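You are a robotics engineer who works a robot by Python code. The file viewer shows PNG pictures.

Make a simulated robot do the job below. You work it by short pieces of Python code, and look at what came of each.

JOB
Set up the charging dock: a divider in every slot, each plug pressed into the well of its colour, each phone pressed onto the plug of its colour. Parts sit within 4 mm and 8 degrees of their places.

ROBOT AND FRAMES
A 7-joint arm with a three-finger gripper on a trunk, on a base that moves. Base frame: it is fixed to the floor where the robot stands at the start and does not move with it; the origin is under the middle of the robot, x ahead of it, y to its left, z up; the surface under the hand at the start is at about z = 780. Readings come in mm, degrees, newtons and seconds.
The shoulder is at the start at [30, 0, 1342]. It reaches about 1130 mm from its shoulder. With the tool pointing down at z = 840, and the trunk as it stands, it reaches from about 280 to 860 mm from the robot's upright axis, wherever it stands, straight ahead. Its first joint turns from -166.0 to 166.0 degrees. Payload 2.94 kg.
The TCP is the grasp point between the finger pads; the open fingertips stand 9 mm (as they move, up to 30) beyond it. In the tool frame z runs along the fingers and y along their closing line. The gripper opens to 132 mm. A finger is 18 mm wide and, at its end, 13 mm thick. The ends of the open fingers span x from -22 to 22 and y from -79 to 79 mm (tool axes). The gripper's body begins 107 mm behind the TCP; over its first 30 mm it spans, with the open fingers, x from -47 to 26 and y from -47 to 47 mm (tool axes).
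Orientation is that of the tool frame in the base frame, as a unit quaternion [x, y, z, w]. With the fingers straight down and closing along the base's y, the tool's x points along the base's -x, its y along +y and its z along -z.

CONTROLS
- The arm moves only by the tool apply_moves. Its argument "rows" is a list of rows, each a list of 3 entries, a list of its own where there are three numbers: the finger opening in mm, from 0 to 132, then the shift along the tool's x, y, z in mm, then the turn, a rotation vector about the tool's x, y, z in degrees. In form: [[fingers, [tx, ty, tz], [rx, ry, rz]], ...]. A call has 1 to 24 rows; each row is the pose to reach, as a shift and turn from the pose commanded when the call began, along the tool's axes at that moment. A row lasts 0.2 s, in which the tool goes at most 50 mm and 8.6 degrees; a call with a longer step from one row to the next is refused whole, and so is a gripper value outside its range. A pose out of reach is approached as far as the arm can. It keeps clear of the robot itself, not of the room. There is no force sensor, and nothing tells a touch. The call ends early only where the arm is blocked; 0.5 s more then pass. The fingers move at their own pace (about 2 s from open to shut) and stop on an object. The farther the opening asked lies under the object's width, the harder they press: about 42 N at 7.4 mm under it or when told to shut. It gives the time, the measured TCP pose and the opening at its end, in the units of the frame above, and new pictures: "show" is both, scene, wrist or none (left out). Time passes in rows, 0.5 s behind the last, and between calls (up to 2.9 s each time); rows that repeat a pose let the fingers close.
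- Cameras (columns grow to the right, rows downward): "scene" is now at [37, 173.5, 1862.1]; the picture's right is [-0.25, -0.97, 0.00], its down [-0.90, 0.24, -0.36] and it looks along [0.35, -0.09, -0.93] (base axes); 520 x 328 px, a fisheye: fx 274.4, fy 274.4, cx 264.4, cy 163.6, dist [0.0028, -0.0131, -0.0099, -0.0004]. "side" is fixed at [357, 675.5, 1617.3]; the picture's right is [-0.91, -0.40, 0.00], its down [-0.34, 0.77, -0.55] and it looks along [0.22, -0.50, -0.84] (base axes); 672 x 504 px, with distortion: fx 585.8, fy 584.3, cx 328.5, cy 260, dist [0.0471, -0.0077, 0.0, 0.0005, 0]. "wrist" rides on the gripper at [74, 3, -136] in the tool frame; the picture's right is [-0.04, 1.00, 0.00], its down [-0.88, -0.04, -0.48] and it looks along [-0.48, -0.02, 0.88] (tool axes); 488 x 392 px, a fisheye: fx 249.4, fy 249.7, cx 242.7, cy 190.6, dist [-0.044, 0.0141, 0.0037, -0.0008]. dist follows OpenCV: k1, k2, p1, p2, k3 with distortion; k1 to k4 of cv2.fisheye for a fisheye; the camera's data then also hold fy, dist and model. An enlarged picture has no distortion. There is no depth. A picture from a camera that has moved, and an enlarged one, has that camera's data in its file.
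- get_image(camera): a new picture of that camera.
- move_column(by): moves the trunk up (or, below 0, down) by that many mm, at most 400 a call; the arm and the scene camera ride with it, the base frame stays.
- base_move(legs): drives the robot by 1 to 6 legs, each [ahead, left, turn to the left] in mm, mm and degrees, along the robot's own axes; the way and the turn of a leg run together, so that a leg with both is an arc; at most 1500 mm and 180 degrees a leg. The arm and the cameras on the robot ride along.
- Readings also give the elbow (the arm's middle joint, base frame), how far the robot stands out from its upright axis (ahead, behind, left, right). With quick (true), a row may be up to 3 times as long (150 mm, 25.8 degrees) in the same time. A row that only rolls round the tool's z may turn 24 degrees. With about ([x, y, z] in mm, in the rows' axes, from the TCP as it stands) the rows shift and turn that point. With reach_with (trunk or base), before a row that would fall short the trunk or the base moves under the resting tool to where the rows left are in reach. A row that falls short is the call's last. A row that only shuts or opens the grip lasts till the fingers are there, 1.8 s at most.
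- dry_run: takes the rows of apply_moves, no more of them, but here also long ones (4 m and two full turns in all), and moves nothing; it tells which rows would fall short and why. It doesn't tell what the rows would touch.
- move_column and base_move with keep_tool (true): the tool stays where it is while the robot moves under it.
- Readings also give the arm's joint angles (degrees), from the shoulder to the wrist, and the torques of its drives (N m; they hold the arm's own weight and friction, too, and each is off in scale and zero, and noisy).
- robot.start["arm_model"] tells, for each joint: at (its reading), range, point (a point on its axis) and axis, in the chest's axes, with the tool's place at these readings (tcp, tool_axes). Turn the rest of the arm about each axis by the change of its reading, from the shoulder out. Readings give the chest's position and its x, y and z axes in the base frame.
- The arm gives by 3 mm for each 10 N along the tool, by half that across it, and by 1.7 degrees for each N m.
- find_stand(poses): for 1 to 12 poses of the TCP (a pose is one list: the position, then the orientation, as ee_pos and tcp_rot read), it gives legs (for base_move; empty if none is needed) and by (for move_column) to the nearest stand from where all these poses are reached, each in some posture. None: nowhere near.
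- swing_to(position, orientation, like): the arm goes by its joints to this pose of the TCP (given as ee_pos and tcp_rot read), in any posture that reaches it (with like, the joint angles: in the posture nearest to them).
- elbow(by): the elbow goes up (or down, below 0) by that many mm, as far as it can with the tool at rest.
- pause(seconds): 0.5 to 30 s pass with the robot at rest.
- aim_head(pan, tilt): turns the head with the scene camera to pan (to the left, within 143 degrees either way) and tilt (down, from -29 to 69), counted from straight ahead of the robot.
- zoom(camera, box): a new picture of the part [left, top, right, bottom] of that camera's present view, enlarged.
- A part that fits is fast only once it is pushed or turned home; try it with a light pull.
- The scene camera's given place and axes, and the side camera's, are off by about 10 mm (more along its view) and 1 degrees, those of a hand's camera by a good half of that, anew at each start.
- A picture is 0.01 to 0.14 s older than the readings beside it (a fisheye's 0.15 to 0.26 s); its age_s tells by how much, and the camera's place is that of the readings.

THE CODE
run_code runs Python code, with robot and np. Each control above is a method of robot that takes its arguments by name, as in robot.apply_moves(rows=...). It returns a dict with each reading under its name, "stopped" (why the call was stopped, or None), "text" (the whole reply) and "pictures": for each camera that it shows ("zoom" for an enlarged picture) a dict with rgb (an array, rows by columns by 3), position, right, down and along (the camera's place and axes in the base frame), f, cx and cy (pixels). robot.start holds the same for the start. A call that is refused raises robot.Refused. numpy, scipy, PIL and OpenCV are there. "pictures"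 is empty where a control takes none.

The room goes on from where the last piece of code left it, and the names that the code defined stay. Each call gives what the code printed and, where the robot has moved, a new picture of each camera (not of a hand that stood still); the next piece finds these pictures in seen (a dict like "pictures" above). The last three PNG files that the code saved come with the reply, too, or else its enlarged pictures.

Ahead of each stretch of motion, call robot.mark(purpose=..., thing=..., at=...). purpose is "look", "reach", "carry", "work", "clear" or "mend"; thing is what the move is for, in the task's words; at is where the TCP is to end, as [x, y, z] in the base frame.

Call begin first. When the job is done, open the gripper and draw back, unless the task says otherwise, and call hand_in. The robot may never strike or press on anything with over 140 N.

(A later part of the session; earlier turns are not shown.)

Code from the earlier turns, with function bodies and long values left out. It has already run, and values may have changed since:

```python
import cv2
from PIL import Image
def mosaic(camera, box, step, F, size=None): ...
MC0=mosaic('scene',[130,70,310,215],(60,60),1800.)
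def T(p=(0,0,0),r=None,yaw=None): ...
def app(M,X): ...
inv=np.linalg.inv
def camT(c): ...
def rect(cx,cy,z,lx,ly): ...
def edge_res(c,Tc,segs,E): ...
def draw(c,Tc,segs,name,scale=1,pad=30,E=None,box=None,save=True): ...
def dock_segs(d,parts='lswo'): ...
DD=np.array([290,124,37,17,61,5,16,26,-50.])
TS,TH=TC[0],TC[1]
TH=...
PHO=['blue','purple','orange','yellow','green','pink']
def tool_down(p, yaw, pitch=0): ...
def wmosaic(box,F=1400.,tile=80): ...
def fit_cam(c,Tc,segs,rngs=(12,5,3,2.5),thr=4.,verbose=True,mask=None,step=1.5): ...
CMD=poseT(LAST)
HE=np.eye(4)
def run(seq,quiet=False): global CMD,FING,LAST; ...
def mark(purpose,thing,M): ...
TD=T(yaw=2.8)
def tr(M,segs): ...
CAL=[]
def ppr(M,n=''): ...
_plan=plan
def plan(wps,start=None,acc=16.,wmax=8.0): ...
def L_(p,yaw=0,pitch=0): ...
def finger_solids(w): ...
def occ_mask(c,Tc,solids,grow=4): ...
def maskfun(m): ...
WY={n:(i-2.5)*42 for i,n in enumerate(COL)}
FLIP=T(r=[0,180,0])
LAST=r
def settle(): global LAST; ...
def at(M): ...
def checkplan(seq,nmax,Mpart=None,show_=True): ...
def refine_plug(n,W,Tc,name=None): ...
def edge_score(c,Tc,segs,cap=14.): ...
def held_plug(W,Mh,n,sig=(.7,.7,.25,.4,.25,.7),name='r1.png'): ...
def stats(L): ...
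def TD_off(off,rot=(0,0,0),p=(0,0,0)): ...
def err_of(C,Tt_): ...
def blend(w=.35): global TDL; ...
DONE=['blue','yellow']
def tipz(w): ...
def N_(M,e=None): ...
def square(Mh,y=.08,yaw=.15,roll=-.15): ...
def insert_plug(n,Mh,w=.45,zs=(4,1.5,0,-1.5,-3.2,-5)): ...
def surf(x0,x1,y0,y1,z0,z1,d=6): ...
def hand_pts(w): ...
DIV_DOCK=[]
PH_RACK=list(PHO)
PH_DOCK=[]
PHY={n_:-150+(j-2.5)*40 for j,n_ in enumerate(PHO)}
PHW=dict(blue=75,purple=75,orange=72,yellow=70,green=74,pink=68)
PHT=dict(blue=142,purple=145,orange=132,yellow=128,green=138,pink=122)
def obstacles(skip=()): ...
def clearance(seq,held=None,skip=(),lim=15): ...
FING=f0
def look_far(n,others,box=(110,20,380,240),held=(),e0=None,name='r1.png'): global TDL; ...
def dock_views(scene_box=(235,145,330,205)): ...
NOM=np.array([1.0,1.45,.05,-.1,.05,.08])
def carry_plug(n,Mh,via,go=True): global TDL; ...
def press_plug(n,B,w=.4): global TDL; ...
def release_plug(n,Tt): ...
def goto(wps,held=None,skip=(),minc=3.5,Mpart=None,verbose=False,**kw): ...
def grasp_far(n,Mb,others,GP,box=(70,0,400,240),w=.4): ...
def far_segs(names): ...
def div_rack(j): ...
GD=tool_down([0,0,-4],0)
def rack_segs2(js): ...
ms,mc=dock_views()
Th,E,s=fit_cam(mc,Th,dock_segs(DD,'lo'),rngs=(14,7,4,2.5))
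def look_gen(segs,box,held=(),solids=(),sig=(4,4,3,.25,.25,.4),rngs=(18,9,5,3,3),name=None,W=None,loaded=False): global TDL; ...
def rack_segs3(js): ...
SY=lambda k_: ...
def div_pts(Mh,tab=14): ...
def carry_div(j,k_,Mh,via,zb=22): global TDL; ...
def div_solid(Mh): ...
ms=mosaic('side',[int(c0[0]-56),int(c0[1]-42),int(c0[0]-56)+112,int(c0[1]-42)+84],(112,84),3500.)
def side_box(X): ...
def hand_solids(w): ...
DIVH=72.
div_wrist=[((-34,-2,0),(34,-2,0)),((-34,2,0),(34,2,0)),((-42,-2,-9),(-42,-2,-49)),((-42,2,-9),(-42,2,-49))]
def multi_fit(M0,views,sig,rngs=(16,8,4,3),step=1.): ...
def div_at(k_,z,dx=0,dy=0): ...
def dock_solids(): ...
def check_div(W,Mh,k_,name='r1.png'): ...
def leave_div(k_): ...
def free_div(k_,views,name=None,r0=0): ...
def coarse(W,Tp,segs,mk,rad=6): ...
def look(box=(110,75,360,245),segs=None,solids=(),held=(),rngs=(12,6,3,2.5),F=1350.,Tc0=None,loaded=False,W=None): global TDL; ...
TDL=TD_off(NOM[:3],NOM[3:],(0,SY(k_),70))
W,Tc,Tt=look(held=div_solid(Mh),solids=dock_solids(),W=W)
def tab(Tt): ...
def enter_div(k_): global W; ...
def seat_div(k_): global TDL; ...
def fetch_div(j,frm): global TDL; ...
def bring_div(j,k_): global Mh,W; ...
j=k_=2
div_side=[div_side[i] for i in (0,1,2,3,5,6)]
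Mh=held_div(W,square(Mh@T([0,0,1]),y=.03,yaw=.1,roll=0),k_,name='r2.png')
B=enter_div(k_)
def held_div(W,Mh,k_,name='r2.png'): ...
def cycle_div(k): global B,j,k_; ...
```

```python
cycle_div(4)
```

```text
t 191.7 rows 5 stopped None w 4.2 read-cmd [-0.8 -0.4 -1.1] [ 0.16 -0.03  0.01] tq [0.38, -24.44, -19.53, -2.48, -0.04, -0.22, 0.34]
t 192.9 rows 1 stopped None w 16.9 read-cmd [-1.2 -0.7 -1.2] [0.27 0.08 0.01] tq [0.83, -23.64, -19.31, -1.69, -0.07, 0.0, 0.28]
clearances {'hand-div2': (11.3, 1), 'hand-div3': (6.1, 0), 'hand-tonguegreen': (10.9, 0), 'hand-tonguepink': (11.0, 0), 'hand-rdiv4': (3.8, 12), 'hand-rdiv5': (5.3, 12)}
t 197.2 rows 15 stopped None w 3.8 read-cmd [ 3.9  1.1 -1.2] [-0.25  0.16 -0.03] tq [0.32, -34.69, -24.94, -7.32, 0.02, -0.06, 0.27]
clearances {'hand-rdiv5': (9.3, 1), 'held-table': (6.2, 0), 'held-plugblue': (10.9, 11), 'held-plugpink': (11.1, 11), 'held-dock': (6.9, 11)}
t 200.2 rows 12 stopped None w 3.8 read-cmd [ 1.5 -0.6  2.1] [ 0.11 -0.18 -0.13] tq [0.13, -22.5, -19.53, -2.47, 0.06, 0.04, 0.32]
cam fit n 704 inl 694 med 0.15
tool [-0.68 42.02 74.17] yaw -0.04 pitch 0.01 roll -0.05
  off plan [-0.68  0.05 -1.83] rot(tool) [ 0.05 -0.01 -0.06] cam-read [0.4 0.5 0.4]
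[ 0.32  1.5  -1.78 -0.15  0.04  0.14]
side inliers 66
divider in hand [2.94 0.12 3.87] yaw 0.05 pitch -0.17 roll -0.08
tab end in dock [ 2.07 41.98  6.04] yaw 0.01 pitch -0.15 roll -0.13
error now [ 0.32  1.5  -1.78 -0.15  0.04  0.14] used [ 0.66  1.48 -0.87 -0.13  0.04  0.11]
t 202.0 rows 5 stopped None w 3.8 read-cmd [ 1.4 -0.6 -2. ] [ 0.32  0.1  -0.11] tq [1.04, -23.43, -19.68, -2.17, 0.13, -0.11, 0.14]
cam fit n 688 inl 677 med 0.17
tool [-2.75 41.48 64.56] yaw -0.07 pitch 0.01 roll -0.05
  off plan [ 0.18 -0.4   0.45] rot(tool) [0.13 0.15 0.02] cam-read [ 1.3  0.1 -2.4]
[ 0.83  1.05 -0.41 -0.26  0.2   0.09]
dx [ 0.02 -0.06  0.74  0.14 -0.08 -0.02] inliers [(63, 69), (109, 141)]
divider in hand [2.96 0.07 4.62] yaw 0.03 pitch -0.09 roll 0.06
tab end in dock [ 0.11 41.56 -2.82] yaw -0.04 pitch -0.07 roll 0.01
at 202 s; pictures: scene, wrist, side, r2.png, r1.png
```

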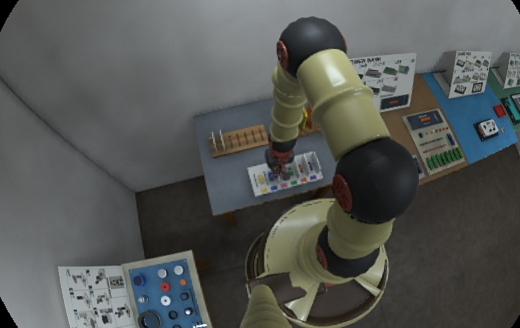

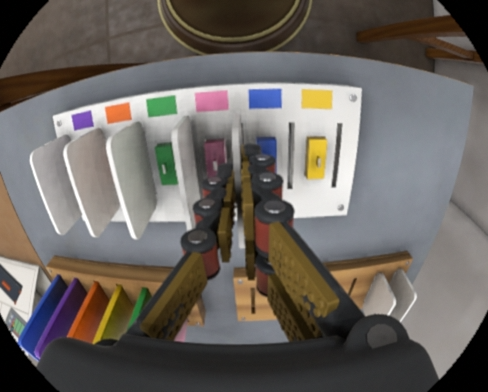

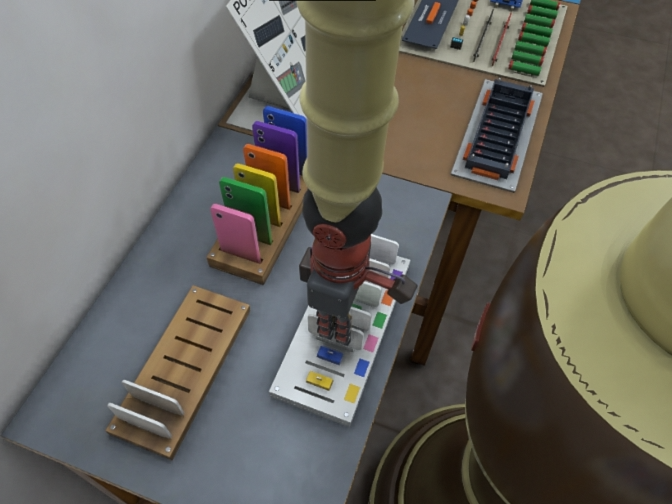

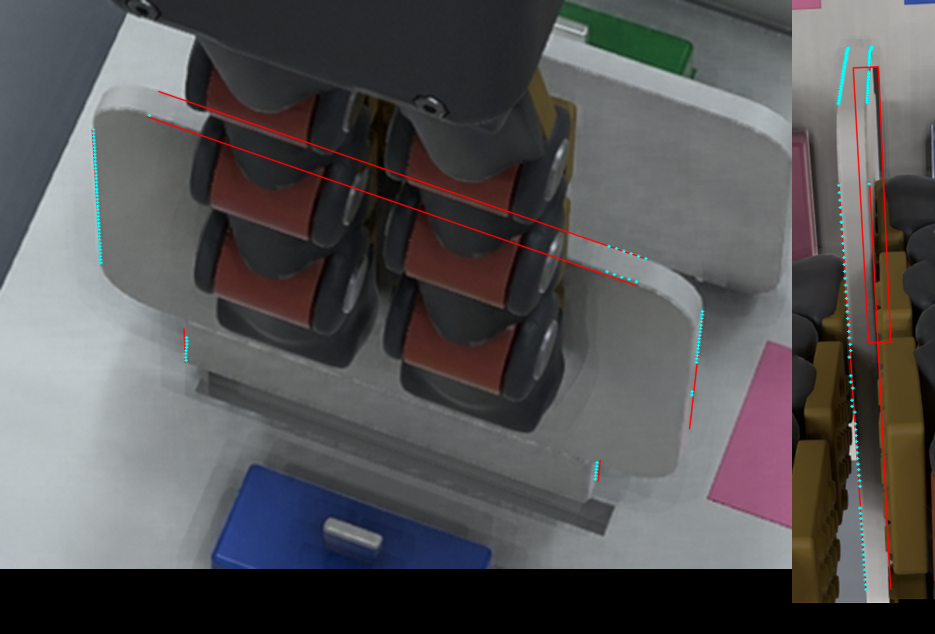

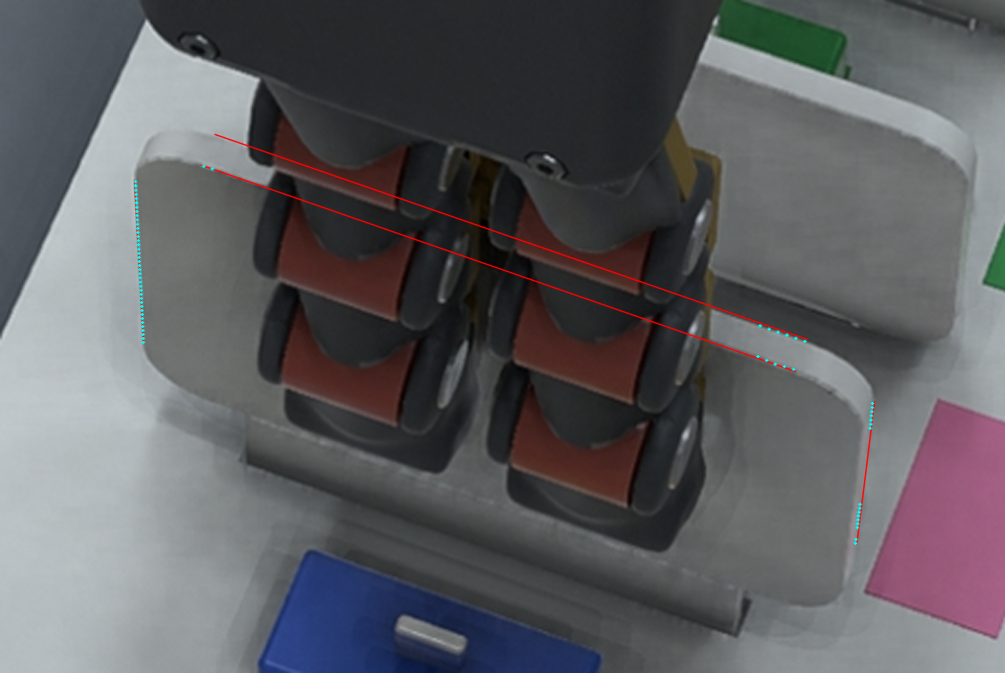

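```python
cycle_div(5)
```

```text
t 203.6 rows 5 stopped None w 3.8 read-cmd [ 0.4 -0.7 -1. ] [ 0.23  0.15 -0.08] tq [0.11, -24.05, -19.4, -1.83, 0.02, -0.26, 0.26]
t 204.9 rows 1 stopped None w 16.8 read-cmd [ 0.6 -0.2 -2.7] [ 0.23  0.03 -0.08] tq [0.22, -23.17, -20.28, -1.7, -0.16, -0.05, 0.4]
clearances {'hand-div3': (11.1, 0), 'hand-div4': (6.2, 2), 'hand-tongueblue': (12.3, 0), 'hand-tonguepink': (12.2, 0), 'hand-rdiv5': (3.8, 12), 'hand-rdiv6': (5.3, 12)}
t 208.9 rows 15 stopped None w 4.0 read-cmd [ 1.1 -1.7 -1.9] [ 0.1   0.05 -0.03] tq [0.65, -34.9, -25.54, -7.76, -0.01, -0.06, 0.3]
clearances {'hand-rdiv6': (9.2, 0), 'held-table': (6.4, 0), 'held-plugyellow': (10.9, 10), 'held-dock': (6.9, 10), 'held-plugblue': (11.1, 10)}
t 211.6 rows 11 stopped None w 4.0 read-cmd [2.  0.3 0.3] [ 0.1   0.05 -0.13] tq [0.58, -22.59, -19.96, -2.5, 0.02, -0.16, 0.32]
cam fit n 500 inl 480 med 0.11
tool [-1.57 85.64 75.7 ] yaw -0.06 pitch 0.01 roll 0.17
  off plan [-1.57  1.67 -0.3 ] rot(tool) [-0.17 -0.01 -0.04] cam-read [0.1 1.1 0.1]
[-0.57  3.12 -0.25  0.07  0.04  0.12]
side inliers 77
divider in hand [0.74 0.1  4.43] yaw 0.08 pitch -0.05 roll -0.33
tab end in dock [-0.88 85.54  8.13] yaw 0.02 pitch -0.04 roll -0.16
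error now [-0.57  3.12 -0.25  0.07  0.04  0.12] used [ 0.29  2.2  -0.08 -0.02  0.04  0.1 ]
t 212.9 rows 3 stopped None w 4.0 read-cmd [ 1.  -0.4 -1. ] [ 0.35  0.21 -0.13] tq [1.04, -23.44, -21.0, -2.34, -0.14, -0.16, 0.25]
cam fit n 508 inl 487 med 0.11
tool [-1.06 83.52 71.08] yaw -0.06 pitch 0.02 roll 0.19
  off plan [-0.32 -0.4   0.72] rot(tool) [ 0.14  0.03 -0.02] cam-read [-0.3  0.7 -0.7]
tab end [-0.36 83.43  3.52] yaw 0.02 pitch -0.03 roll -0.14
error now [-0.03  1.8   0.63 -0.17  0.07  0.12] used [ 0.49  1.63  0.34 -0.13  0.06  0.1 ]
t 214.6 rows 4 stopped None w 4.0 read-cmd [ 0.3  1.  -1.4] [ 0.58  0.11 -0.13] tq [0.07, -23.47, -20.23, -2.66, -0.1, -0.22, 0.33]
cam fit n 487 inl 466 med 0.11
tool [-0.24 84.51 63.54] yaw -0.09 pitch 0.04 roll 0.12
  off plan [ 0.49  0.59 -0.02] rot(tool) [0.21 0.01 0.02] cam-read [ 0.3 -0.4 -1.2]
[ 0.97  2.2   0.32 -0.34  0.07  0.09]
dx [-0.08  0.04 -0.19  0.21  0.23 -0.04] inliers [(75, 83), (103, 136)]
divider in hand [0.66 0.15 4.24] yaw 0.04 pitch -0.28 roll -0.12
tab end in dock [ 0.1  84.65 -4.21] yaw -0.06 pitch -0.25 roll 0.00
at 215 s; pictures: scene, wrist, side, r2.png, r1.png
```

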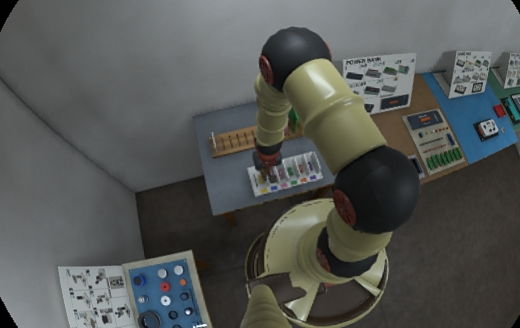

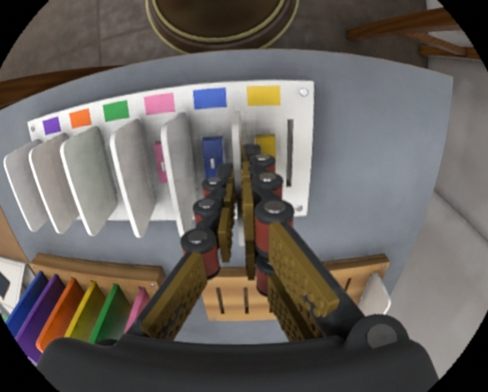

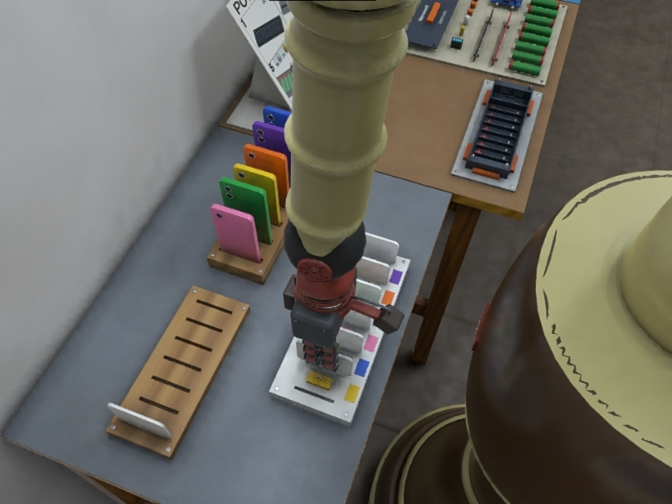

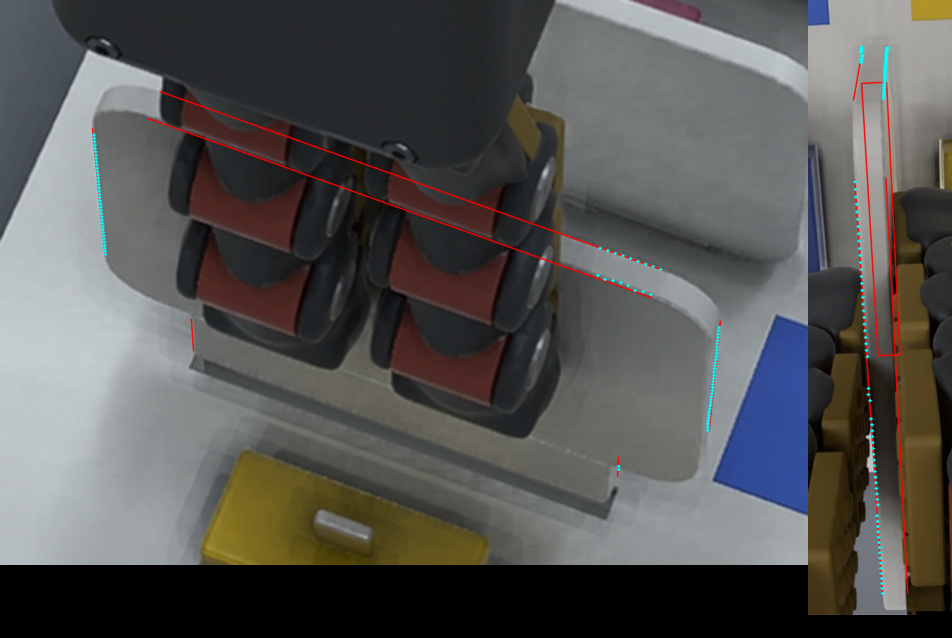

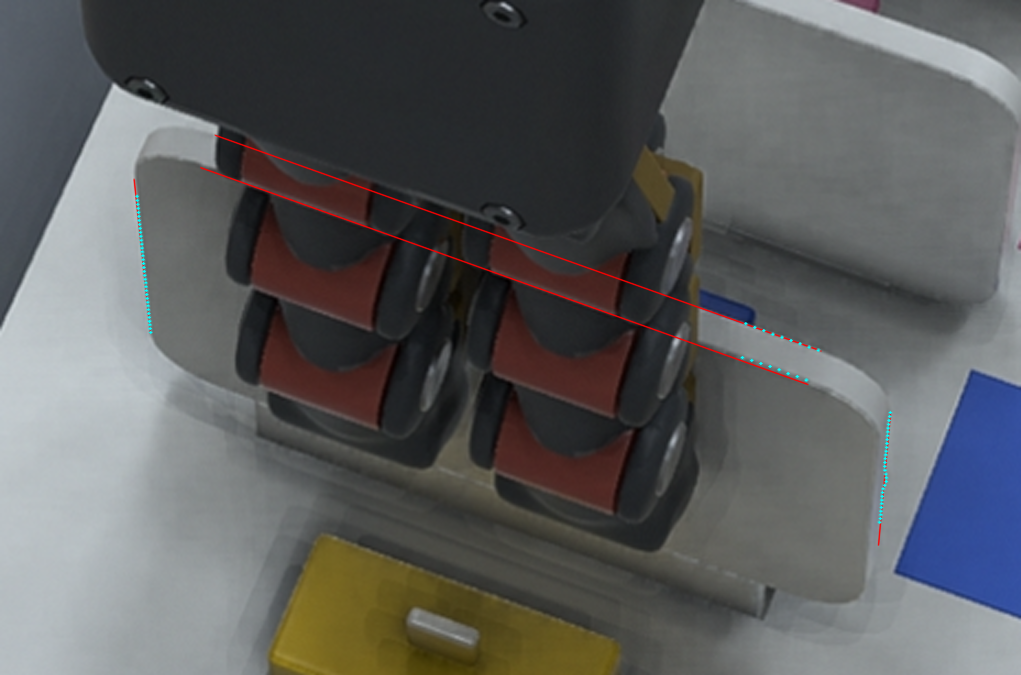

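```python
cycle_div(6)
```

```text
t 216.3 rows 5 stopped None w 4.0 read-cmd [ 0.6  0.4 -2.5] [-0.18  0.09 -0.11] tq [0.85, -18.84, -20.73, -1.42, -0.97, -0.22, 0.9]
t 217.1 rows 1 stopped None w 16.9 read-cmd [-0.8  0.9 -0.1] [-0.18  0.09 -0.11] tq [0.64, -23.11, -19.82, -2.7, 0.07, -0.07, 0.28]
clearances {'hand-div4': (10.8, 0), 'hand-div5': (6.3, 0), 'hand-tongueblue': (11.4, 0), 'hand-tongueyellow': (11.7, 0), 'hand-rdiv6': (3.8, 12)}
t 221.5 rows 15 stopped None w 3.9 read-cmd [ 1.9 -1.2 -0.8] [-0.13  0.16  0.2 ] tq [0.45, -35.5, -26.14, -8.15, 0.01, -0.07, 0.3]
clearances {'held-table': (6.3, 0), 'held-dock': (6.8, 10), 'held-plugyellow': (11.1, 10)}
t 224.2 rows 11 stopped None w 3.9 read-cmd [-0.7 -1.  -1.3] [-0.13  0.16  0.1 ] tq [0.27, -23.24, -20.69, -2.94, 0.0, -0.17, 0.25]
cam fit n 316 inl 306 med 0.1
tool [  0.49 125.9   76.3 ] yaw -0.11 pitch -0.03 roll 0.14
  off plan [ 0.49 -0.07  0.3 ] rot(tool) [-0.14  0.03  0.01] cam-read [-0.2  0.6 -0.6]
[1.49 1.37 0.35 0.04 0.08 0.07]
side inliers 59
divider in hand [1.21 0.13 4.94] yaw 0.09 pitch -0.04 roll -0.36
tab end in dock [  1.62 125.74   9.24] yaw -0.02 pitch -0.07 roll -0.22
error now [1.49 1.37 0.35 0.04 0.08 0.07] used [ 1.25  1.41  0.2  -0.03  0.06  0.07]
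t 226.1 rows 6 stopped None w 3.9 read-cmd [ 0.3  0.7 -1.9] [ 0.16  0.21 -0.12] tq [0.99, -24.01, -19.87, -2.61, 0.03, -0.13, 0.26]
cam fit n 299 inl 289 med 0.11
tool [ -1.76 125.59  63.98] yaw -0.12 pitch 0.04 roll 0.15
  off plan [-0.55 -0.31  0.92] rot(tool) [0.21 0.   0.03] cam-read [ 0.2 -1.  -1. ]
[ 0.69  1.09  1.13 -0.24  0.07  0.05]
dx [ 0.14  0.01 -0.04 -0.49 -0.   -0.03] inliers [(59, 66), (84, 119)]
divider in hand [1.35 0.14 4.9 ] yaw 0.06 pitch -0.04 roll -0.85
tab end in dock [ -0.41 124.85  -3.12] yaw -0.06 pitch 0.00 roll -0.69
at 227 s; pictures: scene, wrist, side, r2.png, r1.png
```

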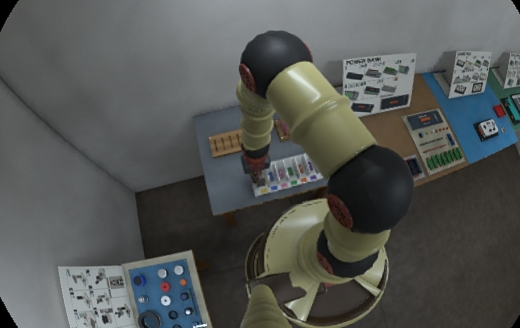

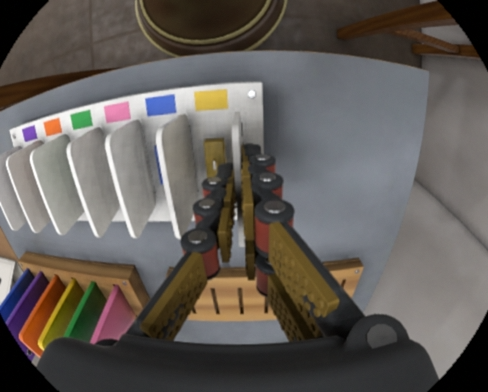

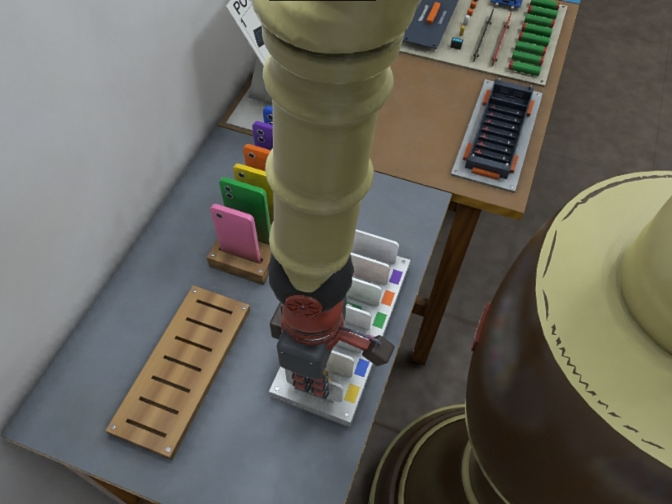

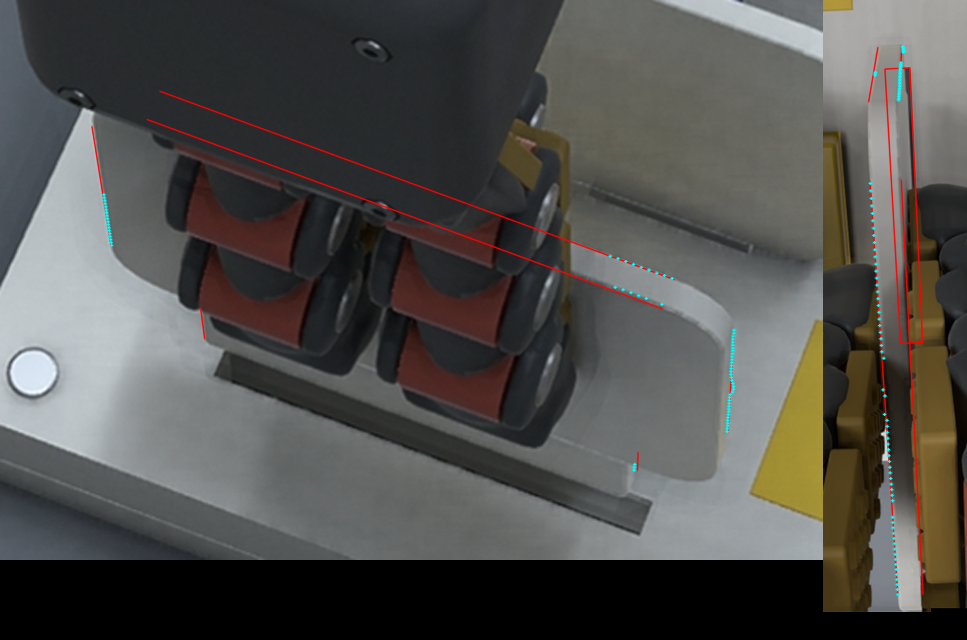

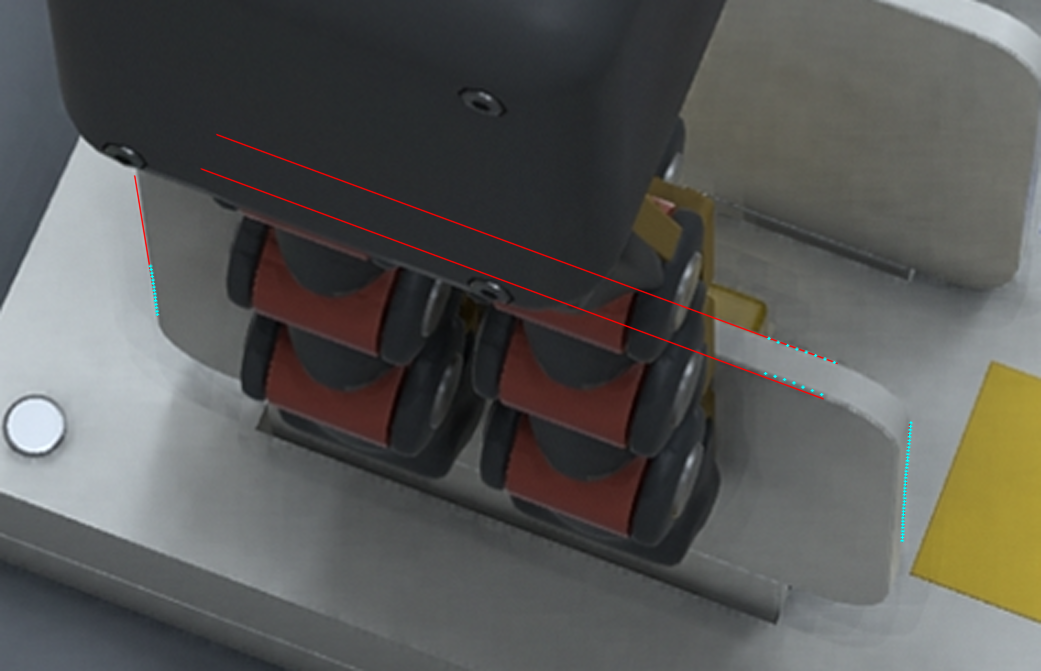

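```python
seat_div(6)
PHH={p:PHT[p]+18. for p in PHO}; PHTK=8.5
def ph_rack(p): return T([200,PHY[p],PHT[p]])
def GPH(p): return tool_down([-(43-PHW[p]/2),0,-8],0)
def fetch_phone(p,start_wps):
    global TDL
    Gd=ph_rack(p)@GPH(p); x,y,z=Gd[:3,3]; TDL=TD_off(NOM[:3],NOM[3:],Gd[:3,3]); mark('reach',p+' phone',N_(Gd))
    ztop=max([PHT[q] for q in PH_RACK if abs(PHY[q]-y)<45])
    seq=plan(start_wps+[dict(M=N_(tool_down([x,y+1,ztop+58],0)),r=20,f=22),dict(M=N_(tool_down([x,y+1,z+22],0)),v=18),dict(M=N_(Gd),v=16)])
    seq=[(17. if (inv(TDL)@M)[2,3]<z+16 and (inv(TDL)@M)[0,3]>150 else f,M) for f,M in seq]
    b=clearance(seq); assert len(seq)<24 and all(v[0]>3.5 for v in b.values())
    run(seq+[(2.5,seq[-1][1])]); assert 7<LAST['width']<10.5
p='pink'
fetch_phone(p,[dict(M=N_(tool_down([0,126,92],0)),v=24),dict(M=N_(tool_down([0,126,122],0)),r=16),dict(M=N_(tool_down([100,30,180],0)),r=50,f=22)])
settle(); W=wmosaic((170,60,320,280),F=1400.); Image.fromarray(W['rgb']).save('r1.png')
ms,mc=dock_views(); Th=inv(TD)@camT(mc)@(inv(camT(MC0))@TD@TH); Th,E,s=fit_cam(mc,Th,dock_segs(DD,'lo'),rngs=(14,7,4,2.5))
ms=mosaic('side',[262,200,420,430],(112,84),3500.)
Image.fromarray(ms['rgb']).save('r2.png'); Image.fromarray(mc['rgb']).save('r3.png')
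```

```text
t 228.0 rows 5 stopped None w 3.9 read-cmd [ 0.4 -0.8 -1.3] [-0.07  0.2  -0.11] tq [0.39, -22.04, -19.95, -2.77, -0.09, -0.26, 0.32]
t 228.7 rows 1 stopped None w 17.0 read-cmd [ 0.4 -0.4 -0.8] [ 0.16 -0.03  0.  ] tq [0.47, -23.76, -19.82, -2.26, 0.07, -0.12, 0.24]
clearances {'hand-div5': (11.1, 0), 'hand-div6': (6.2, 0), 'hand-tongueyellow': (10.8, 0), 'hand-rgreen': (5.7, 12), 'hand-rpink': (2.9, 13)}
Traceback (most recent call last):
  File "code95", line 15, in <module>
    fetch_phone(p,[dict(M=N_(tool_down([0,126,92],0)),v=24),dict(M=N_(tool_down([0,126,122],0)),r=16),dict(M=N_(tool_down([100,30,180],0)),r=50,f=22)])
    ~~~~~~~~~~~^^^^^^^^^^^^^^^^^^^^^^^^^^^^^^^^^^^^^^^^^^^^^^^^^^^^^^^^^^^^^^^^^^^^^^^^^^^^^^^^^^^^^^^^^^^^^^^^^^^^^^^^^^^^^^^^^^^^^^^^^^^^^^^^^^^^^^^^
  File "code95", line 12, in fetch_phone
    b=clearance(seq); assert len(seq)<24 and all(v[0]>3.5 for v in b.values())
                             ^^^^^^^^^^^^^^^^^^^^^^^^^^^^^^^^^^^^^^^^^^^^^^^^^
AssertionError
at 229 s; pictures: scene, wrist, side
```

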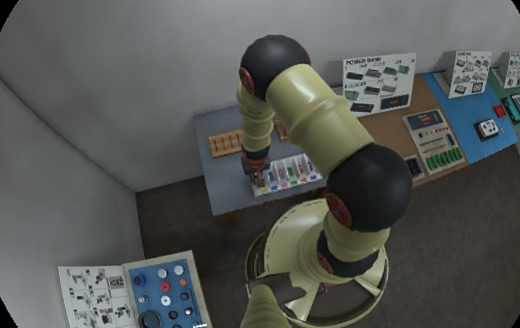

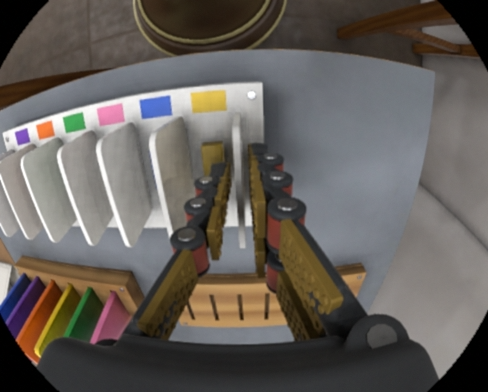

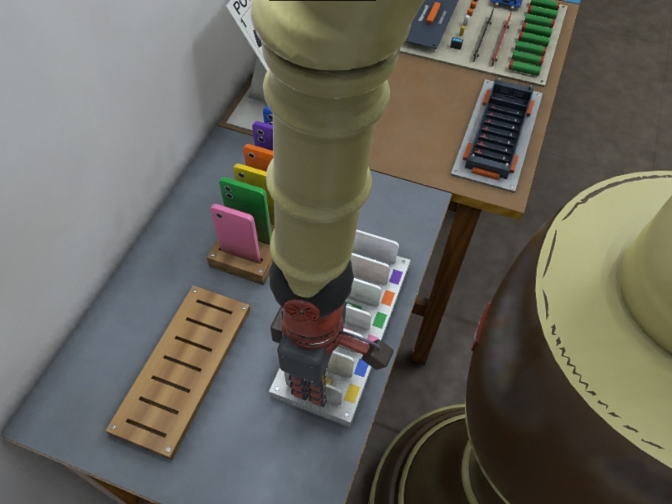

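```python
def fetch_phone(p,start_wps):
    global TDL
    Gd=ph_rack(p)@GPH(p); x,y,z=Gd[:3,3]; TDL=TD_off(NOM[:3],NOM[3:],Gd[:3,3]); mark('reach',p+' phone',N_(Gd))
    ztop=max([PHT[q] for q in PH_RACK if abs(PHY[q]-y)<45])
    seq=plan(start_wps+[dict(M=N_(tool_down([x,y+.6,ztop+58],0)),r=20,f=21),dict(M=N_(tool_down([x,y+.6,z+22],0)),v=18),dict(M=N_(Gd),v=16)])
    b=clearance(seq); assert len(seq)<24 and all(v[0]>3.5 for v in b.values())
    run(seq+[(2.5,seq[-1][1])]); assert 7<LAST['width']<10.5
fetch_phone(p,[dict(M=N_(tool_down([0,126,92],0)),v=24),dict(M=N_(tool_down([0,126,122],0)),r=16),dict(M=N_(tool_down([100,30,180],0)),r=50,f=21)])
settle(); W=wmosaic((170,60,320,280),F=1400.); Image.fromarray(W['rgb']).save('r1.png')
ms,mc=dock_views(); Th=inv(TD)@camT(mc)@(inv(camT(MC0))@TD@TH); Th,E,s=fit_cam(mc,Th,dock_segs(DD,'lo'),rngs=(14,7,4,2.5))
ms=mosaic('side',[262,200,420,430],(112,84),3500.)
Image.fromarray(ms['rgb']).save('r2.png'); Image.fromarray(mc['rgb']).save('r3.png')
```

```text
clearances {'hand-div5': (11.1, 0), 'hand-div6': (6.2, 0), 'hand-tongueyellow': (10.8, 0), 'hand-rgreen': (5.2, 14), 'hand-rpink': (5.1, 12)}
t 233.2 rows 16 stopped None w 8.1 read-cmd [-0.1  0.2 -2.5] [0.21 0.28 0.09] tq [0.82, -32.96, -25.79, -7.69, 0.02, -0.12, 0.3]
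cam fit n 872 inl 818 med 0.06
at 234 s; pictures: scene, wrist, side, r1.png, r2.png, r3.png
```

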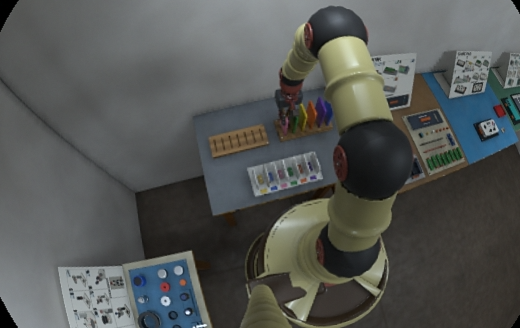

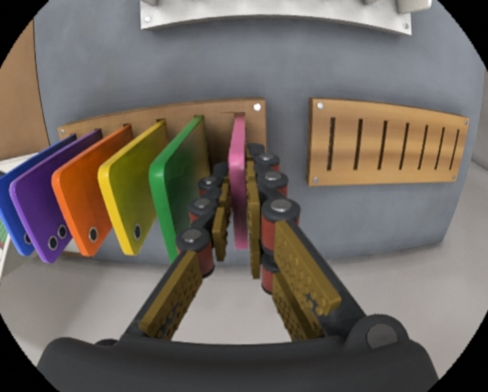

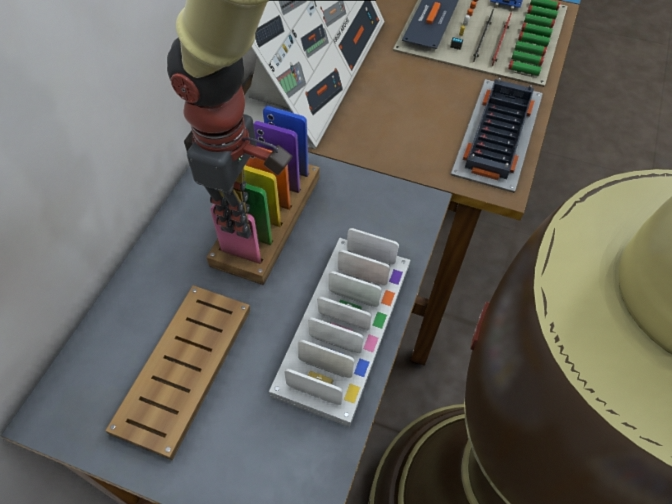

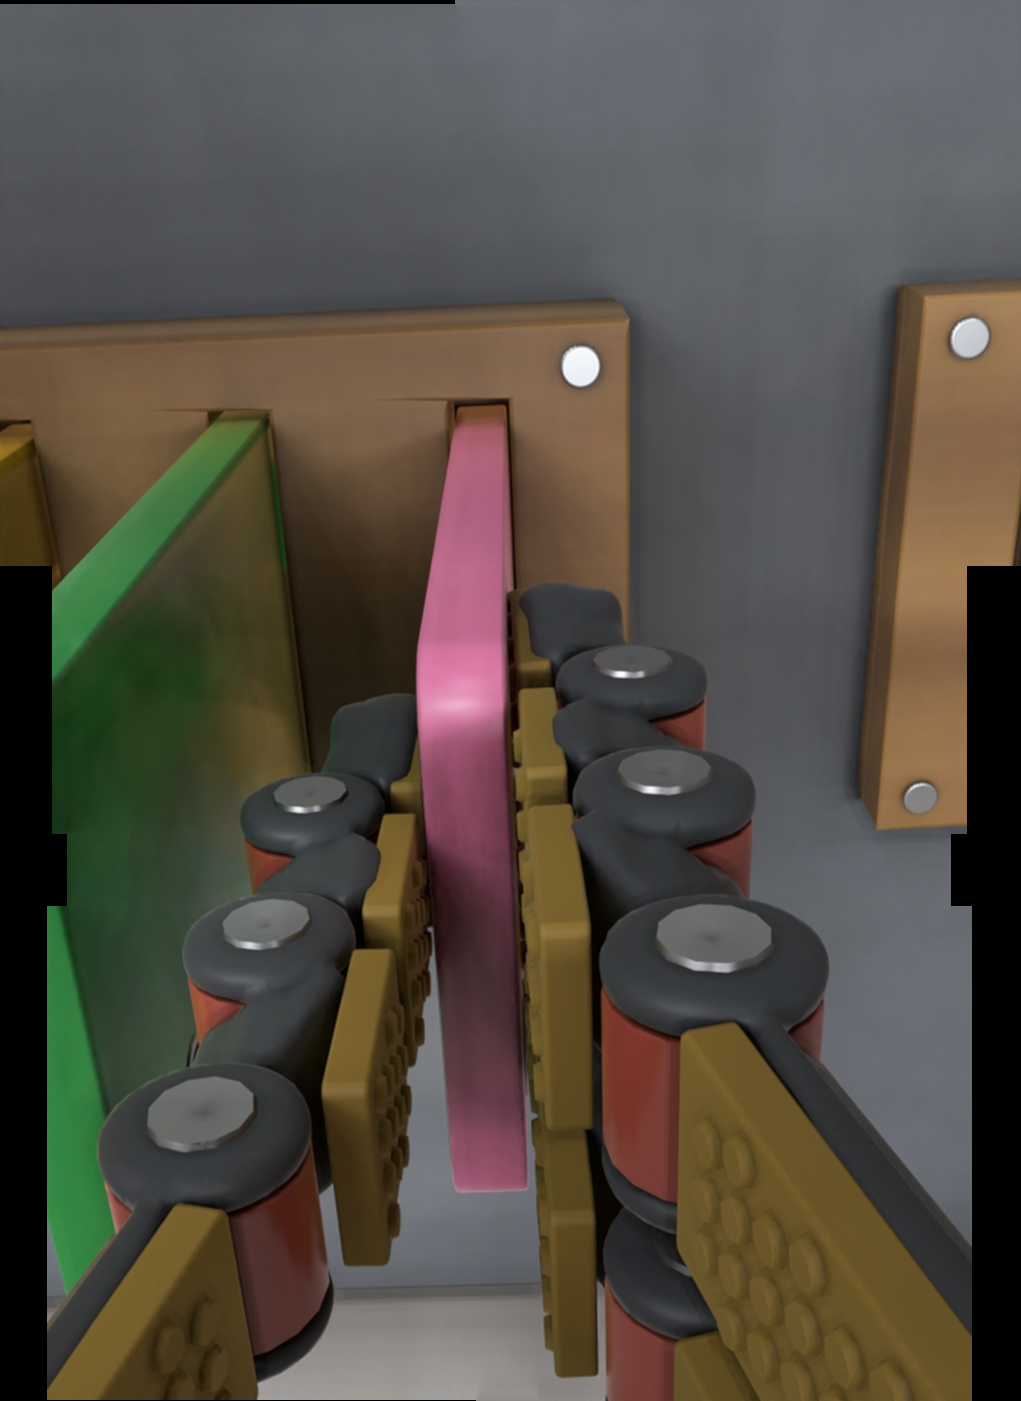

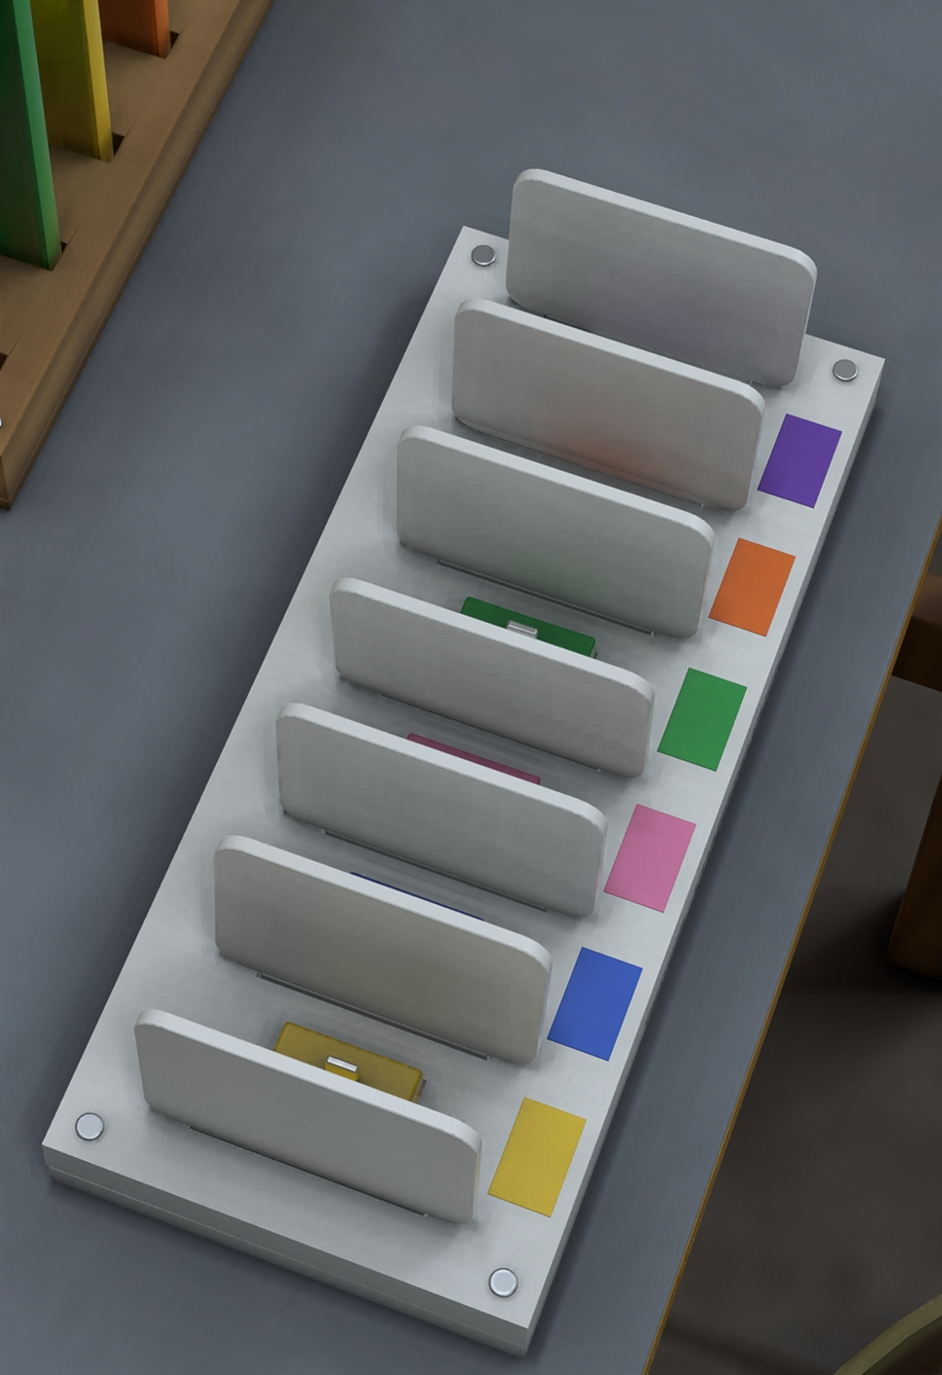

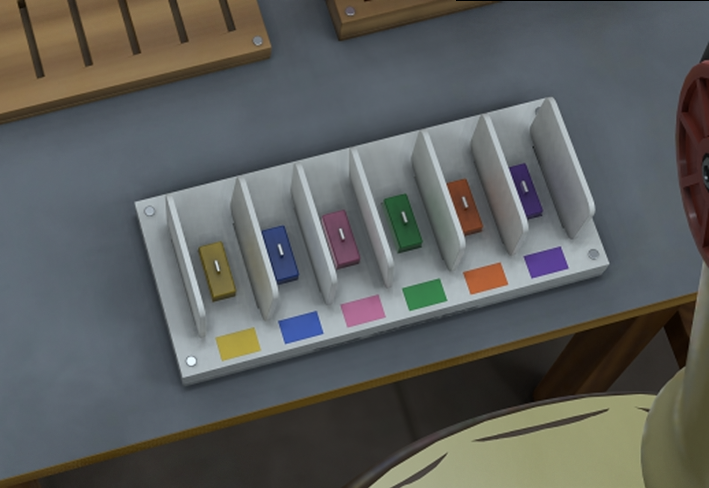

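```python
import inspect
print(PH_RACK,PH_DOCK,DONE,DIV_DOCK,p,FING); print(inv(TD)@CMD); print(HE); print(TS)
```

```text
['blue', 'purple', 'orange', 'yellow', 'green', 'pink'] [] ['blue', 'yellow', 'green', 'pink', 'purple', 'orange'] [0, 1, 2, 3, 4, 5, 6] pink 2.5
[[ -1.     0.     0.   190.  ]
 [  0.     1.     0.   -51.45]
 [ -0.     0.    -1.   113.95]
 [  0.     0.     0.     1.  ]]
[[  -0.04   -0.88   -0.47   71.1 ]
 [   1.     -0.04   -0.03    6.1 ]
 [   0.01   -0.47    0.88 -131.3 ]
 [   0.      0.      0.      1.  ]]
[[  -0.93   -0.3     0.19 -121.67]
 [  -0.36    0.78   -0.51  396.86]
 [   0.01   -0.55   -0.84  808.59]
 [   0.      0.      0.      1.  ]]
at 234 s; pictures: none, as the robot has not moved
```

```python
w=robot.get_image(camera='wrist')['pictures']['wrist']; s_=robot.get_image(camera='side')['pictures']['side']
Image.fromarray(cv2.resize(w['rgb'],None,fx=2,fy=2,interpolation=cv2.INTER_CUBIC)).save('r1.png')
Image.fromarray(cv2.resize(s_['rgb'],None,fx=1.6,fy=1.6,interpolation=cv2.INTER_CUBIC)).save('r2.png')
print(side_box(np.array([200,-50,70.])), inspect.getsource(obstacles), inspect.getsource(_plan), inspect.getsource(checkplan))
```

```text
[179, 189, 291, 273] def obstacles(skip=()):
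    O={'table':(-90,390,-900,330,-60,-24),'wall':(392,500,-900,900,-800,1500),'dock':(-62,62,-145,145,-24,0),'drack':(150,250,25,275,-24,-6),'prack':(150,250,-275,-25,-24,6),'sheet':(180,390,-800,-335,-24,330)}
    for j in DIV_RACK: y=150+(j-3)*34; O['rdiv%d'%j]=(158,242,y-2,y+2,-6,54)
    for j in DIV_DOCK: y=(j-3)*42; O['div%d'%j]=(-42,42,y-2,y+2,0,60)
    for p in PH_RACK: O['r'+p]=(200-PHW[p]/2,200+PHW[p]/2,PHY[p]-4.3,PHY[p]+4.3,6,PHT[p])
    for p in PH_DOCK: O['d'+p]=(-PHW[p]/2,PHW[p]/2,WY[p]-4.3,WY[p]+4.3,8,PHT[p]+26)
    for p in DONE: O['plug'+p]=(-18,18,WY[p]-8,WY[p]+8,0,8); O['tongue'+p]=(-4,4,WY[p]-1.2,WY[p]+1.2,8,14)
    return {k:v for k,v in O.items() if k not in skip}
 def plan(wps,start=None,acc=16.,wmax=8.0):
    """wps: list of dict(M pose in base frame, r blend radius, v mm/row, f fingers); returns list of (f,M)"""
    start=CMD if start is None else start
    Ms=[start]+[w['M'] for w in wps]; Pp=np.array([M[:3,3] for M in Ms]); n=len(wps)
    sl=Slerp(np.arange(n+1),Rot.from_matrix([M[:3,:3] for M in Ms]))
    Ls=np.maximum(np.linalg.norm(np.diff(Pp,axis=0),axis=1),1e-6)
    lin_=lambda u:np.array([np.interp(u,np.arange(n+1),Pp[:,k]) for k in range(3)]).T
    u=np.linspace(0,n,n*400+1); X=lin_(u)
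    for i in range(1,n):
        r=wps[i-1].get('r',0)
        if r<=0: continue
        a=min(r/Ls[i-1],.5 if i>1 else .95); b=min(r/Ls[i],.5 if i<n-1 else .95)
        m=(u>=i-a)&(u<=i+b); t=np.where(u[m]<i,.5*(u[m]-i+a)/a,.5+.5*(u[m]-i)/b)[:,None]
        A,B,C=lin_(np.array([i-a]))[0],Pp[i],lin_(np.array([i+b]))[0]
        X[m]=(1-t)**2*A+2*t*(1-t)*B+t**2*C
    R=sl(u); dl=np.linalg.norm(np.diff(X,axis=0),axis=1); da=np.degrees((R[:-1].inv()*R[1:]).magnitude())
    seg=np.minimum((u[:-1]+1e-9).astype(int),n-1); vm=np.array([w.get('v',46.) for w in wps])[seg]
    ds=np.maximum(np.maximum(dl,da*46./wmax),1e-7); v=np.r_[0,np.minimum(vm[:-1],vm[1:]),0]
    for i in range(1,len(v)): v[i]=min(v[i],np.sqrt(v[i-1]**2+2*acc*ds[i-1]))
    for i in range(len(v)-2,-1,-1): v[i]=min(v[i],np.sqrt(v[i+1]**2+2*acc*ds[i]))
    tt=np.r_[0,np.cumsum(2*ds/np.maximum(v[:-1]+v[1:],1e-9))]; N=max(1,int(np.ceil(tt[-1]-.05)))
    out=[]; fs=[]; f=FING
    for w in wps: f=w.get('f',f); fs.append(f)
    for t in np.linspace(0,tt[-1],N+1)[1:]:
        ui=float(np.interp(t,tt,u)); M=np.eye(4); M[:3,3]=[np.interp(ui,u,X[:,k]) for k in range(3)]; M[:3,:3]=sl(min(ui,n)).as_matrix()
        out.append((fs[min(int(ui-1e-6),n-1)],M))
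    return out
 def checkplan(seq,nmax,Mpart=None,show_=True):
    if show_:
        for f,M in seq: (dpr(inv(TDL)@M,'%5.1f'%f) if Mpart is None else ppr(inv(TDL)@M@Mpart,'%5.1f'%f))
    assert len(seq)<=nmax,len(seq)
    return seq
at 234 s; pictures: r1.png, r2.png
```

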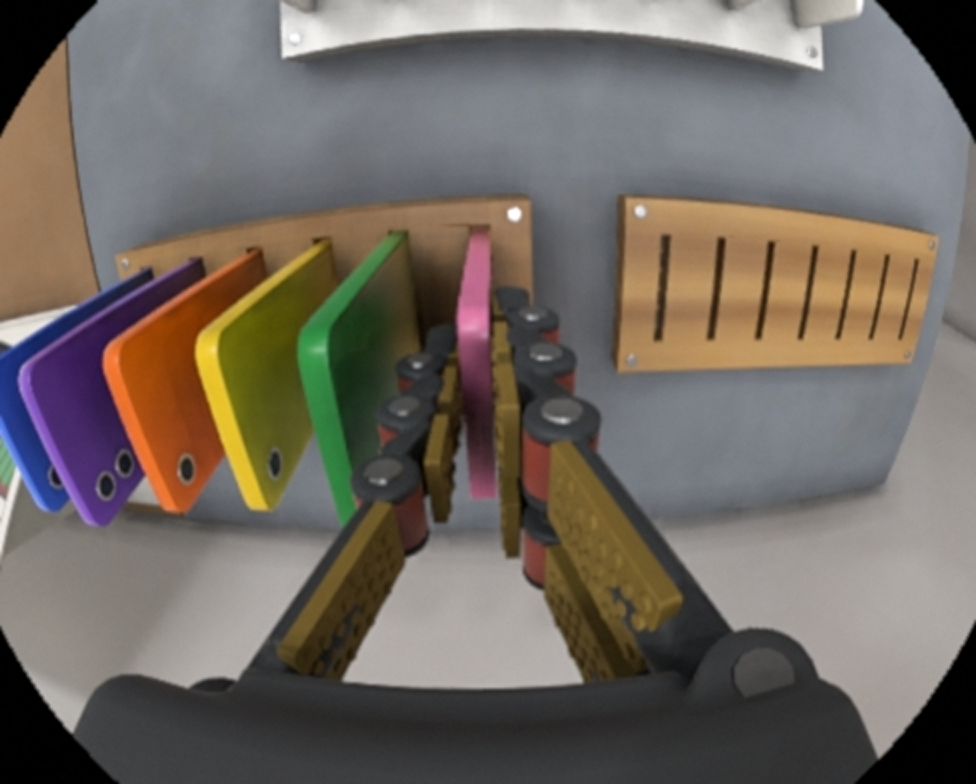

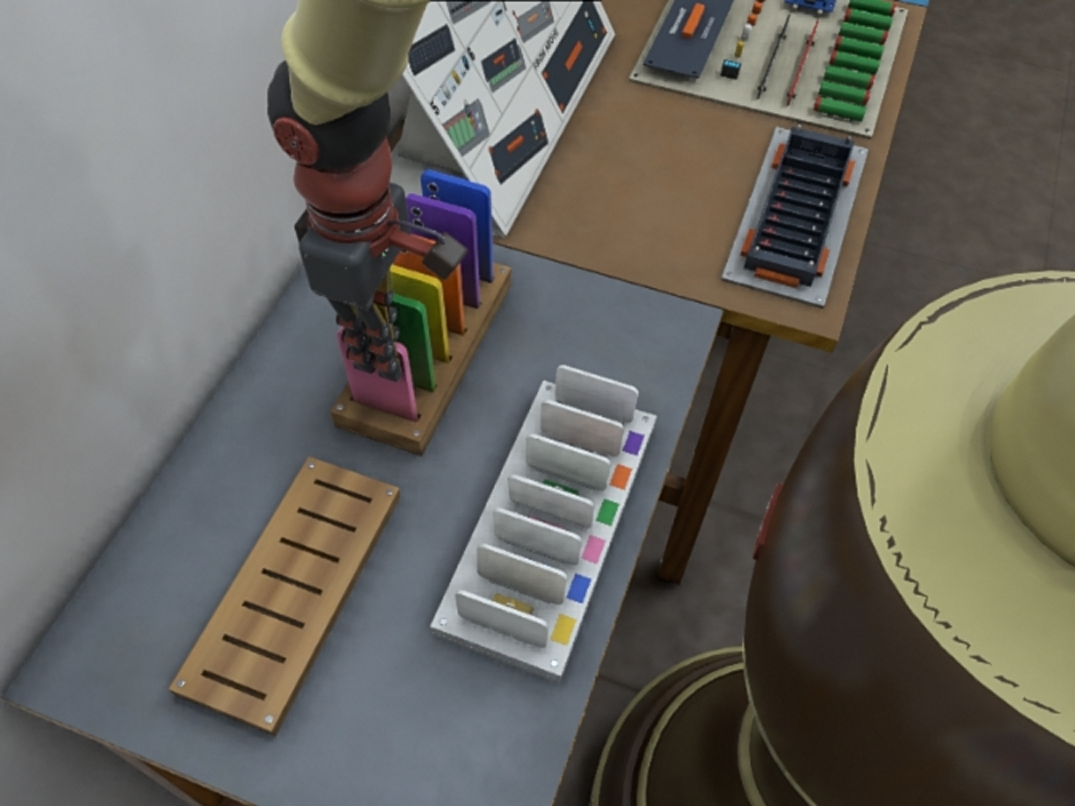

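```python
def ph_pts(p,Mh,H=None):
    H=PHH[p] if H is None else H
    return app(Mh,surf(-PHW[p]/2,PHW[p]/2,-4.3,4.3,-H,0))
def ph_tool(p,Mh,bottom,rot=None):
    """tool pose in the dock frame that puts the phone's bottom centre at 'bottom', phone upright"""
    return T(bottom,rot)@T([0,0,PHH[p]])@inv(Mh)
print(PHH,PHW)
Mh=inv(GPH(p)); PH_RACK.remove(p)
y0=PHY[p]
wps=[dict(M=N_(ph_tool(p,Mh,[200,y0,4])),v=16),dict(M=N_(ph_tool(p,Mh,[200,y0,52])),r=26),dict(M=N_(ph_tool(p,Mh,[110,y0+28,84])),r=45),dict(M=N_(ph_tool(p,Mh,[0,WY[p],74])))]
seq=plan(wps); TDL=TD_off(NOM[:3],NOM[3:],[0,WY[p],200]); checkplan(seq,24,Mh@T([0,0,-PHH[p]])); b=clearance(seq,held=ph_pts(p,Mh),skip=('prack',))
```

```text
{'blue': 160.0, 'purple': 163.0, 'orange': 150.0, 'yellow': 146.0, 'green': 156.0, 'pink': 140.0} {'blue': 75, 'purple': 75, 'orange': 72, 'yellow': 70, 'green': 74, 'pink': 68}
  2.5 [200.03 -49.87 -10.75] yaw 0.00 pitch -0.00 roll -0.00
  2.5 [200.04 -49.84   4.52] yaw -0.00 pitch -0.00 roll 0.00
  2.5 [200.06 -49.8   27.61] yaw -0.00 pitch -0.00 roll 0.00
  2.5 [182.41 -44.28  57.82] yaw -0.00 pitch -0.00 roll 0.00
  2.5 [142.8  -31.95  72.16] yaw -0.00 pitch -0.00 roll 0.00
  2.5 [101.98 -18.16  80.27] yaw -0.00 pitch -0.00 roll 0.00
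  2.5 [60.95 -2.72 79.53] yaw -0.00 pitch -0.00 roll 0.00
  2.5 [27.09 10.46 76.46] yaw -0.00 pitch -0.00 roll 0.00
  2.5 [ 6.78 18.36 74.62] yaw -0.00 pitch -0.00 roll 0.00
  2.5 [ 0.01 21.   74.01] yaw -0.00 pitch -0.00 roll 0.00
clearances {'hand-rgreen': (11.6, 0), 'held-table': (7.7, 0)}
at 234 s; pictures: none, as the robot has not moved
```

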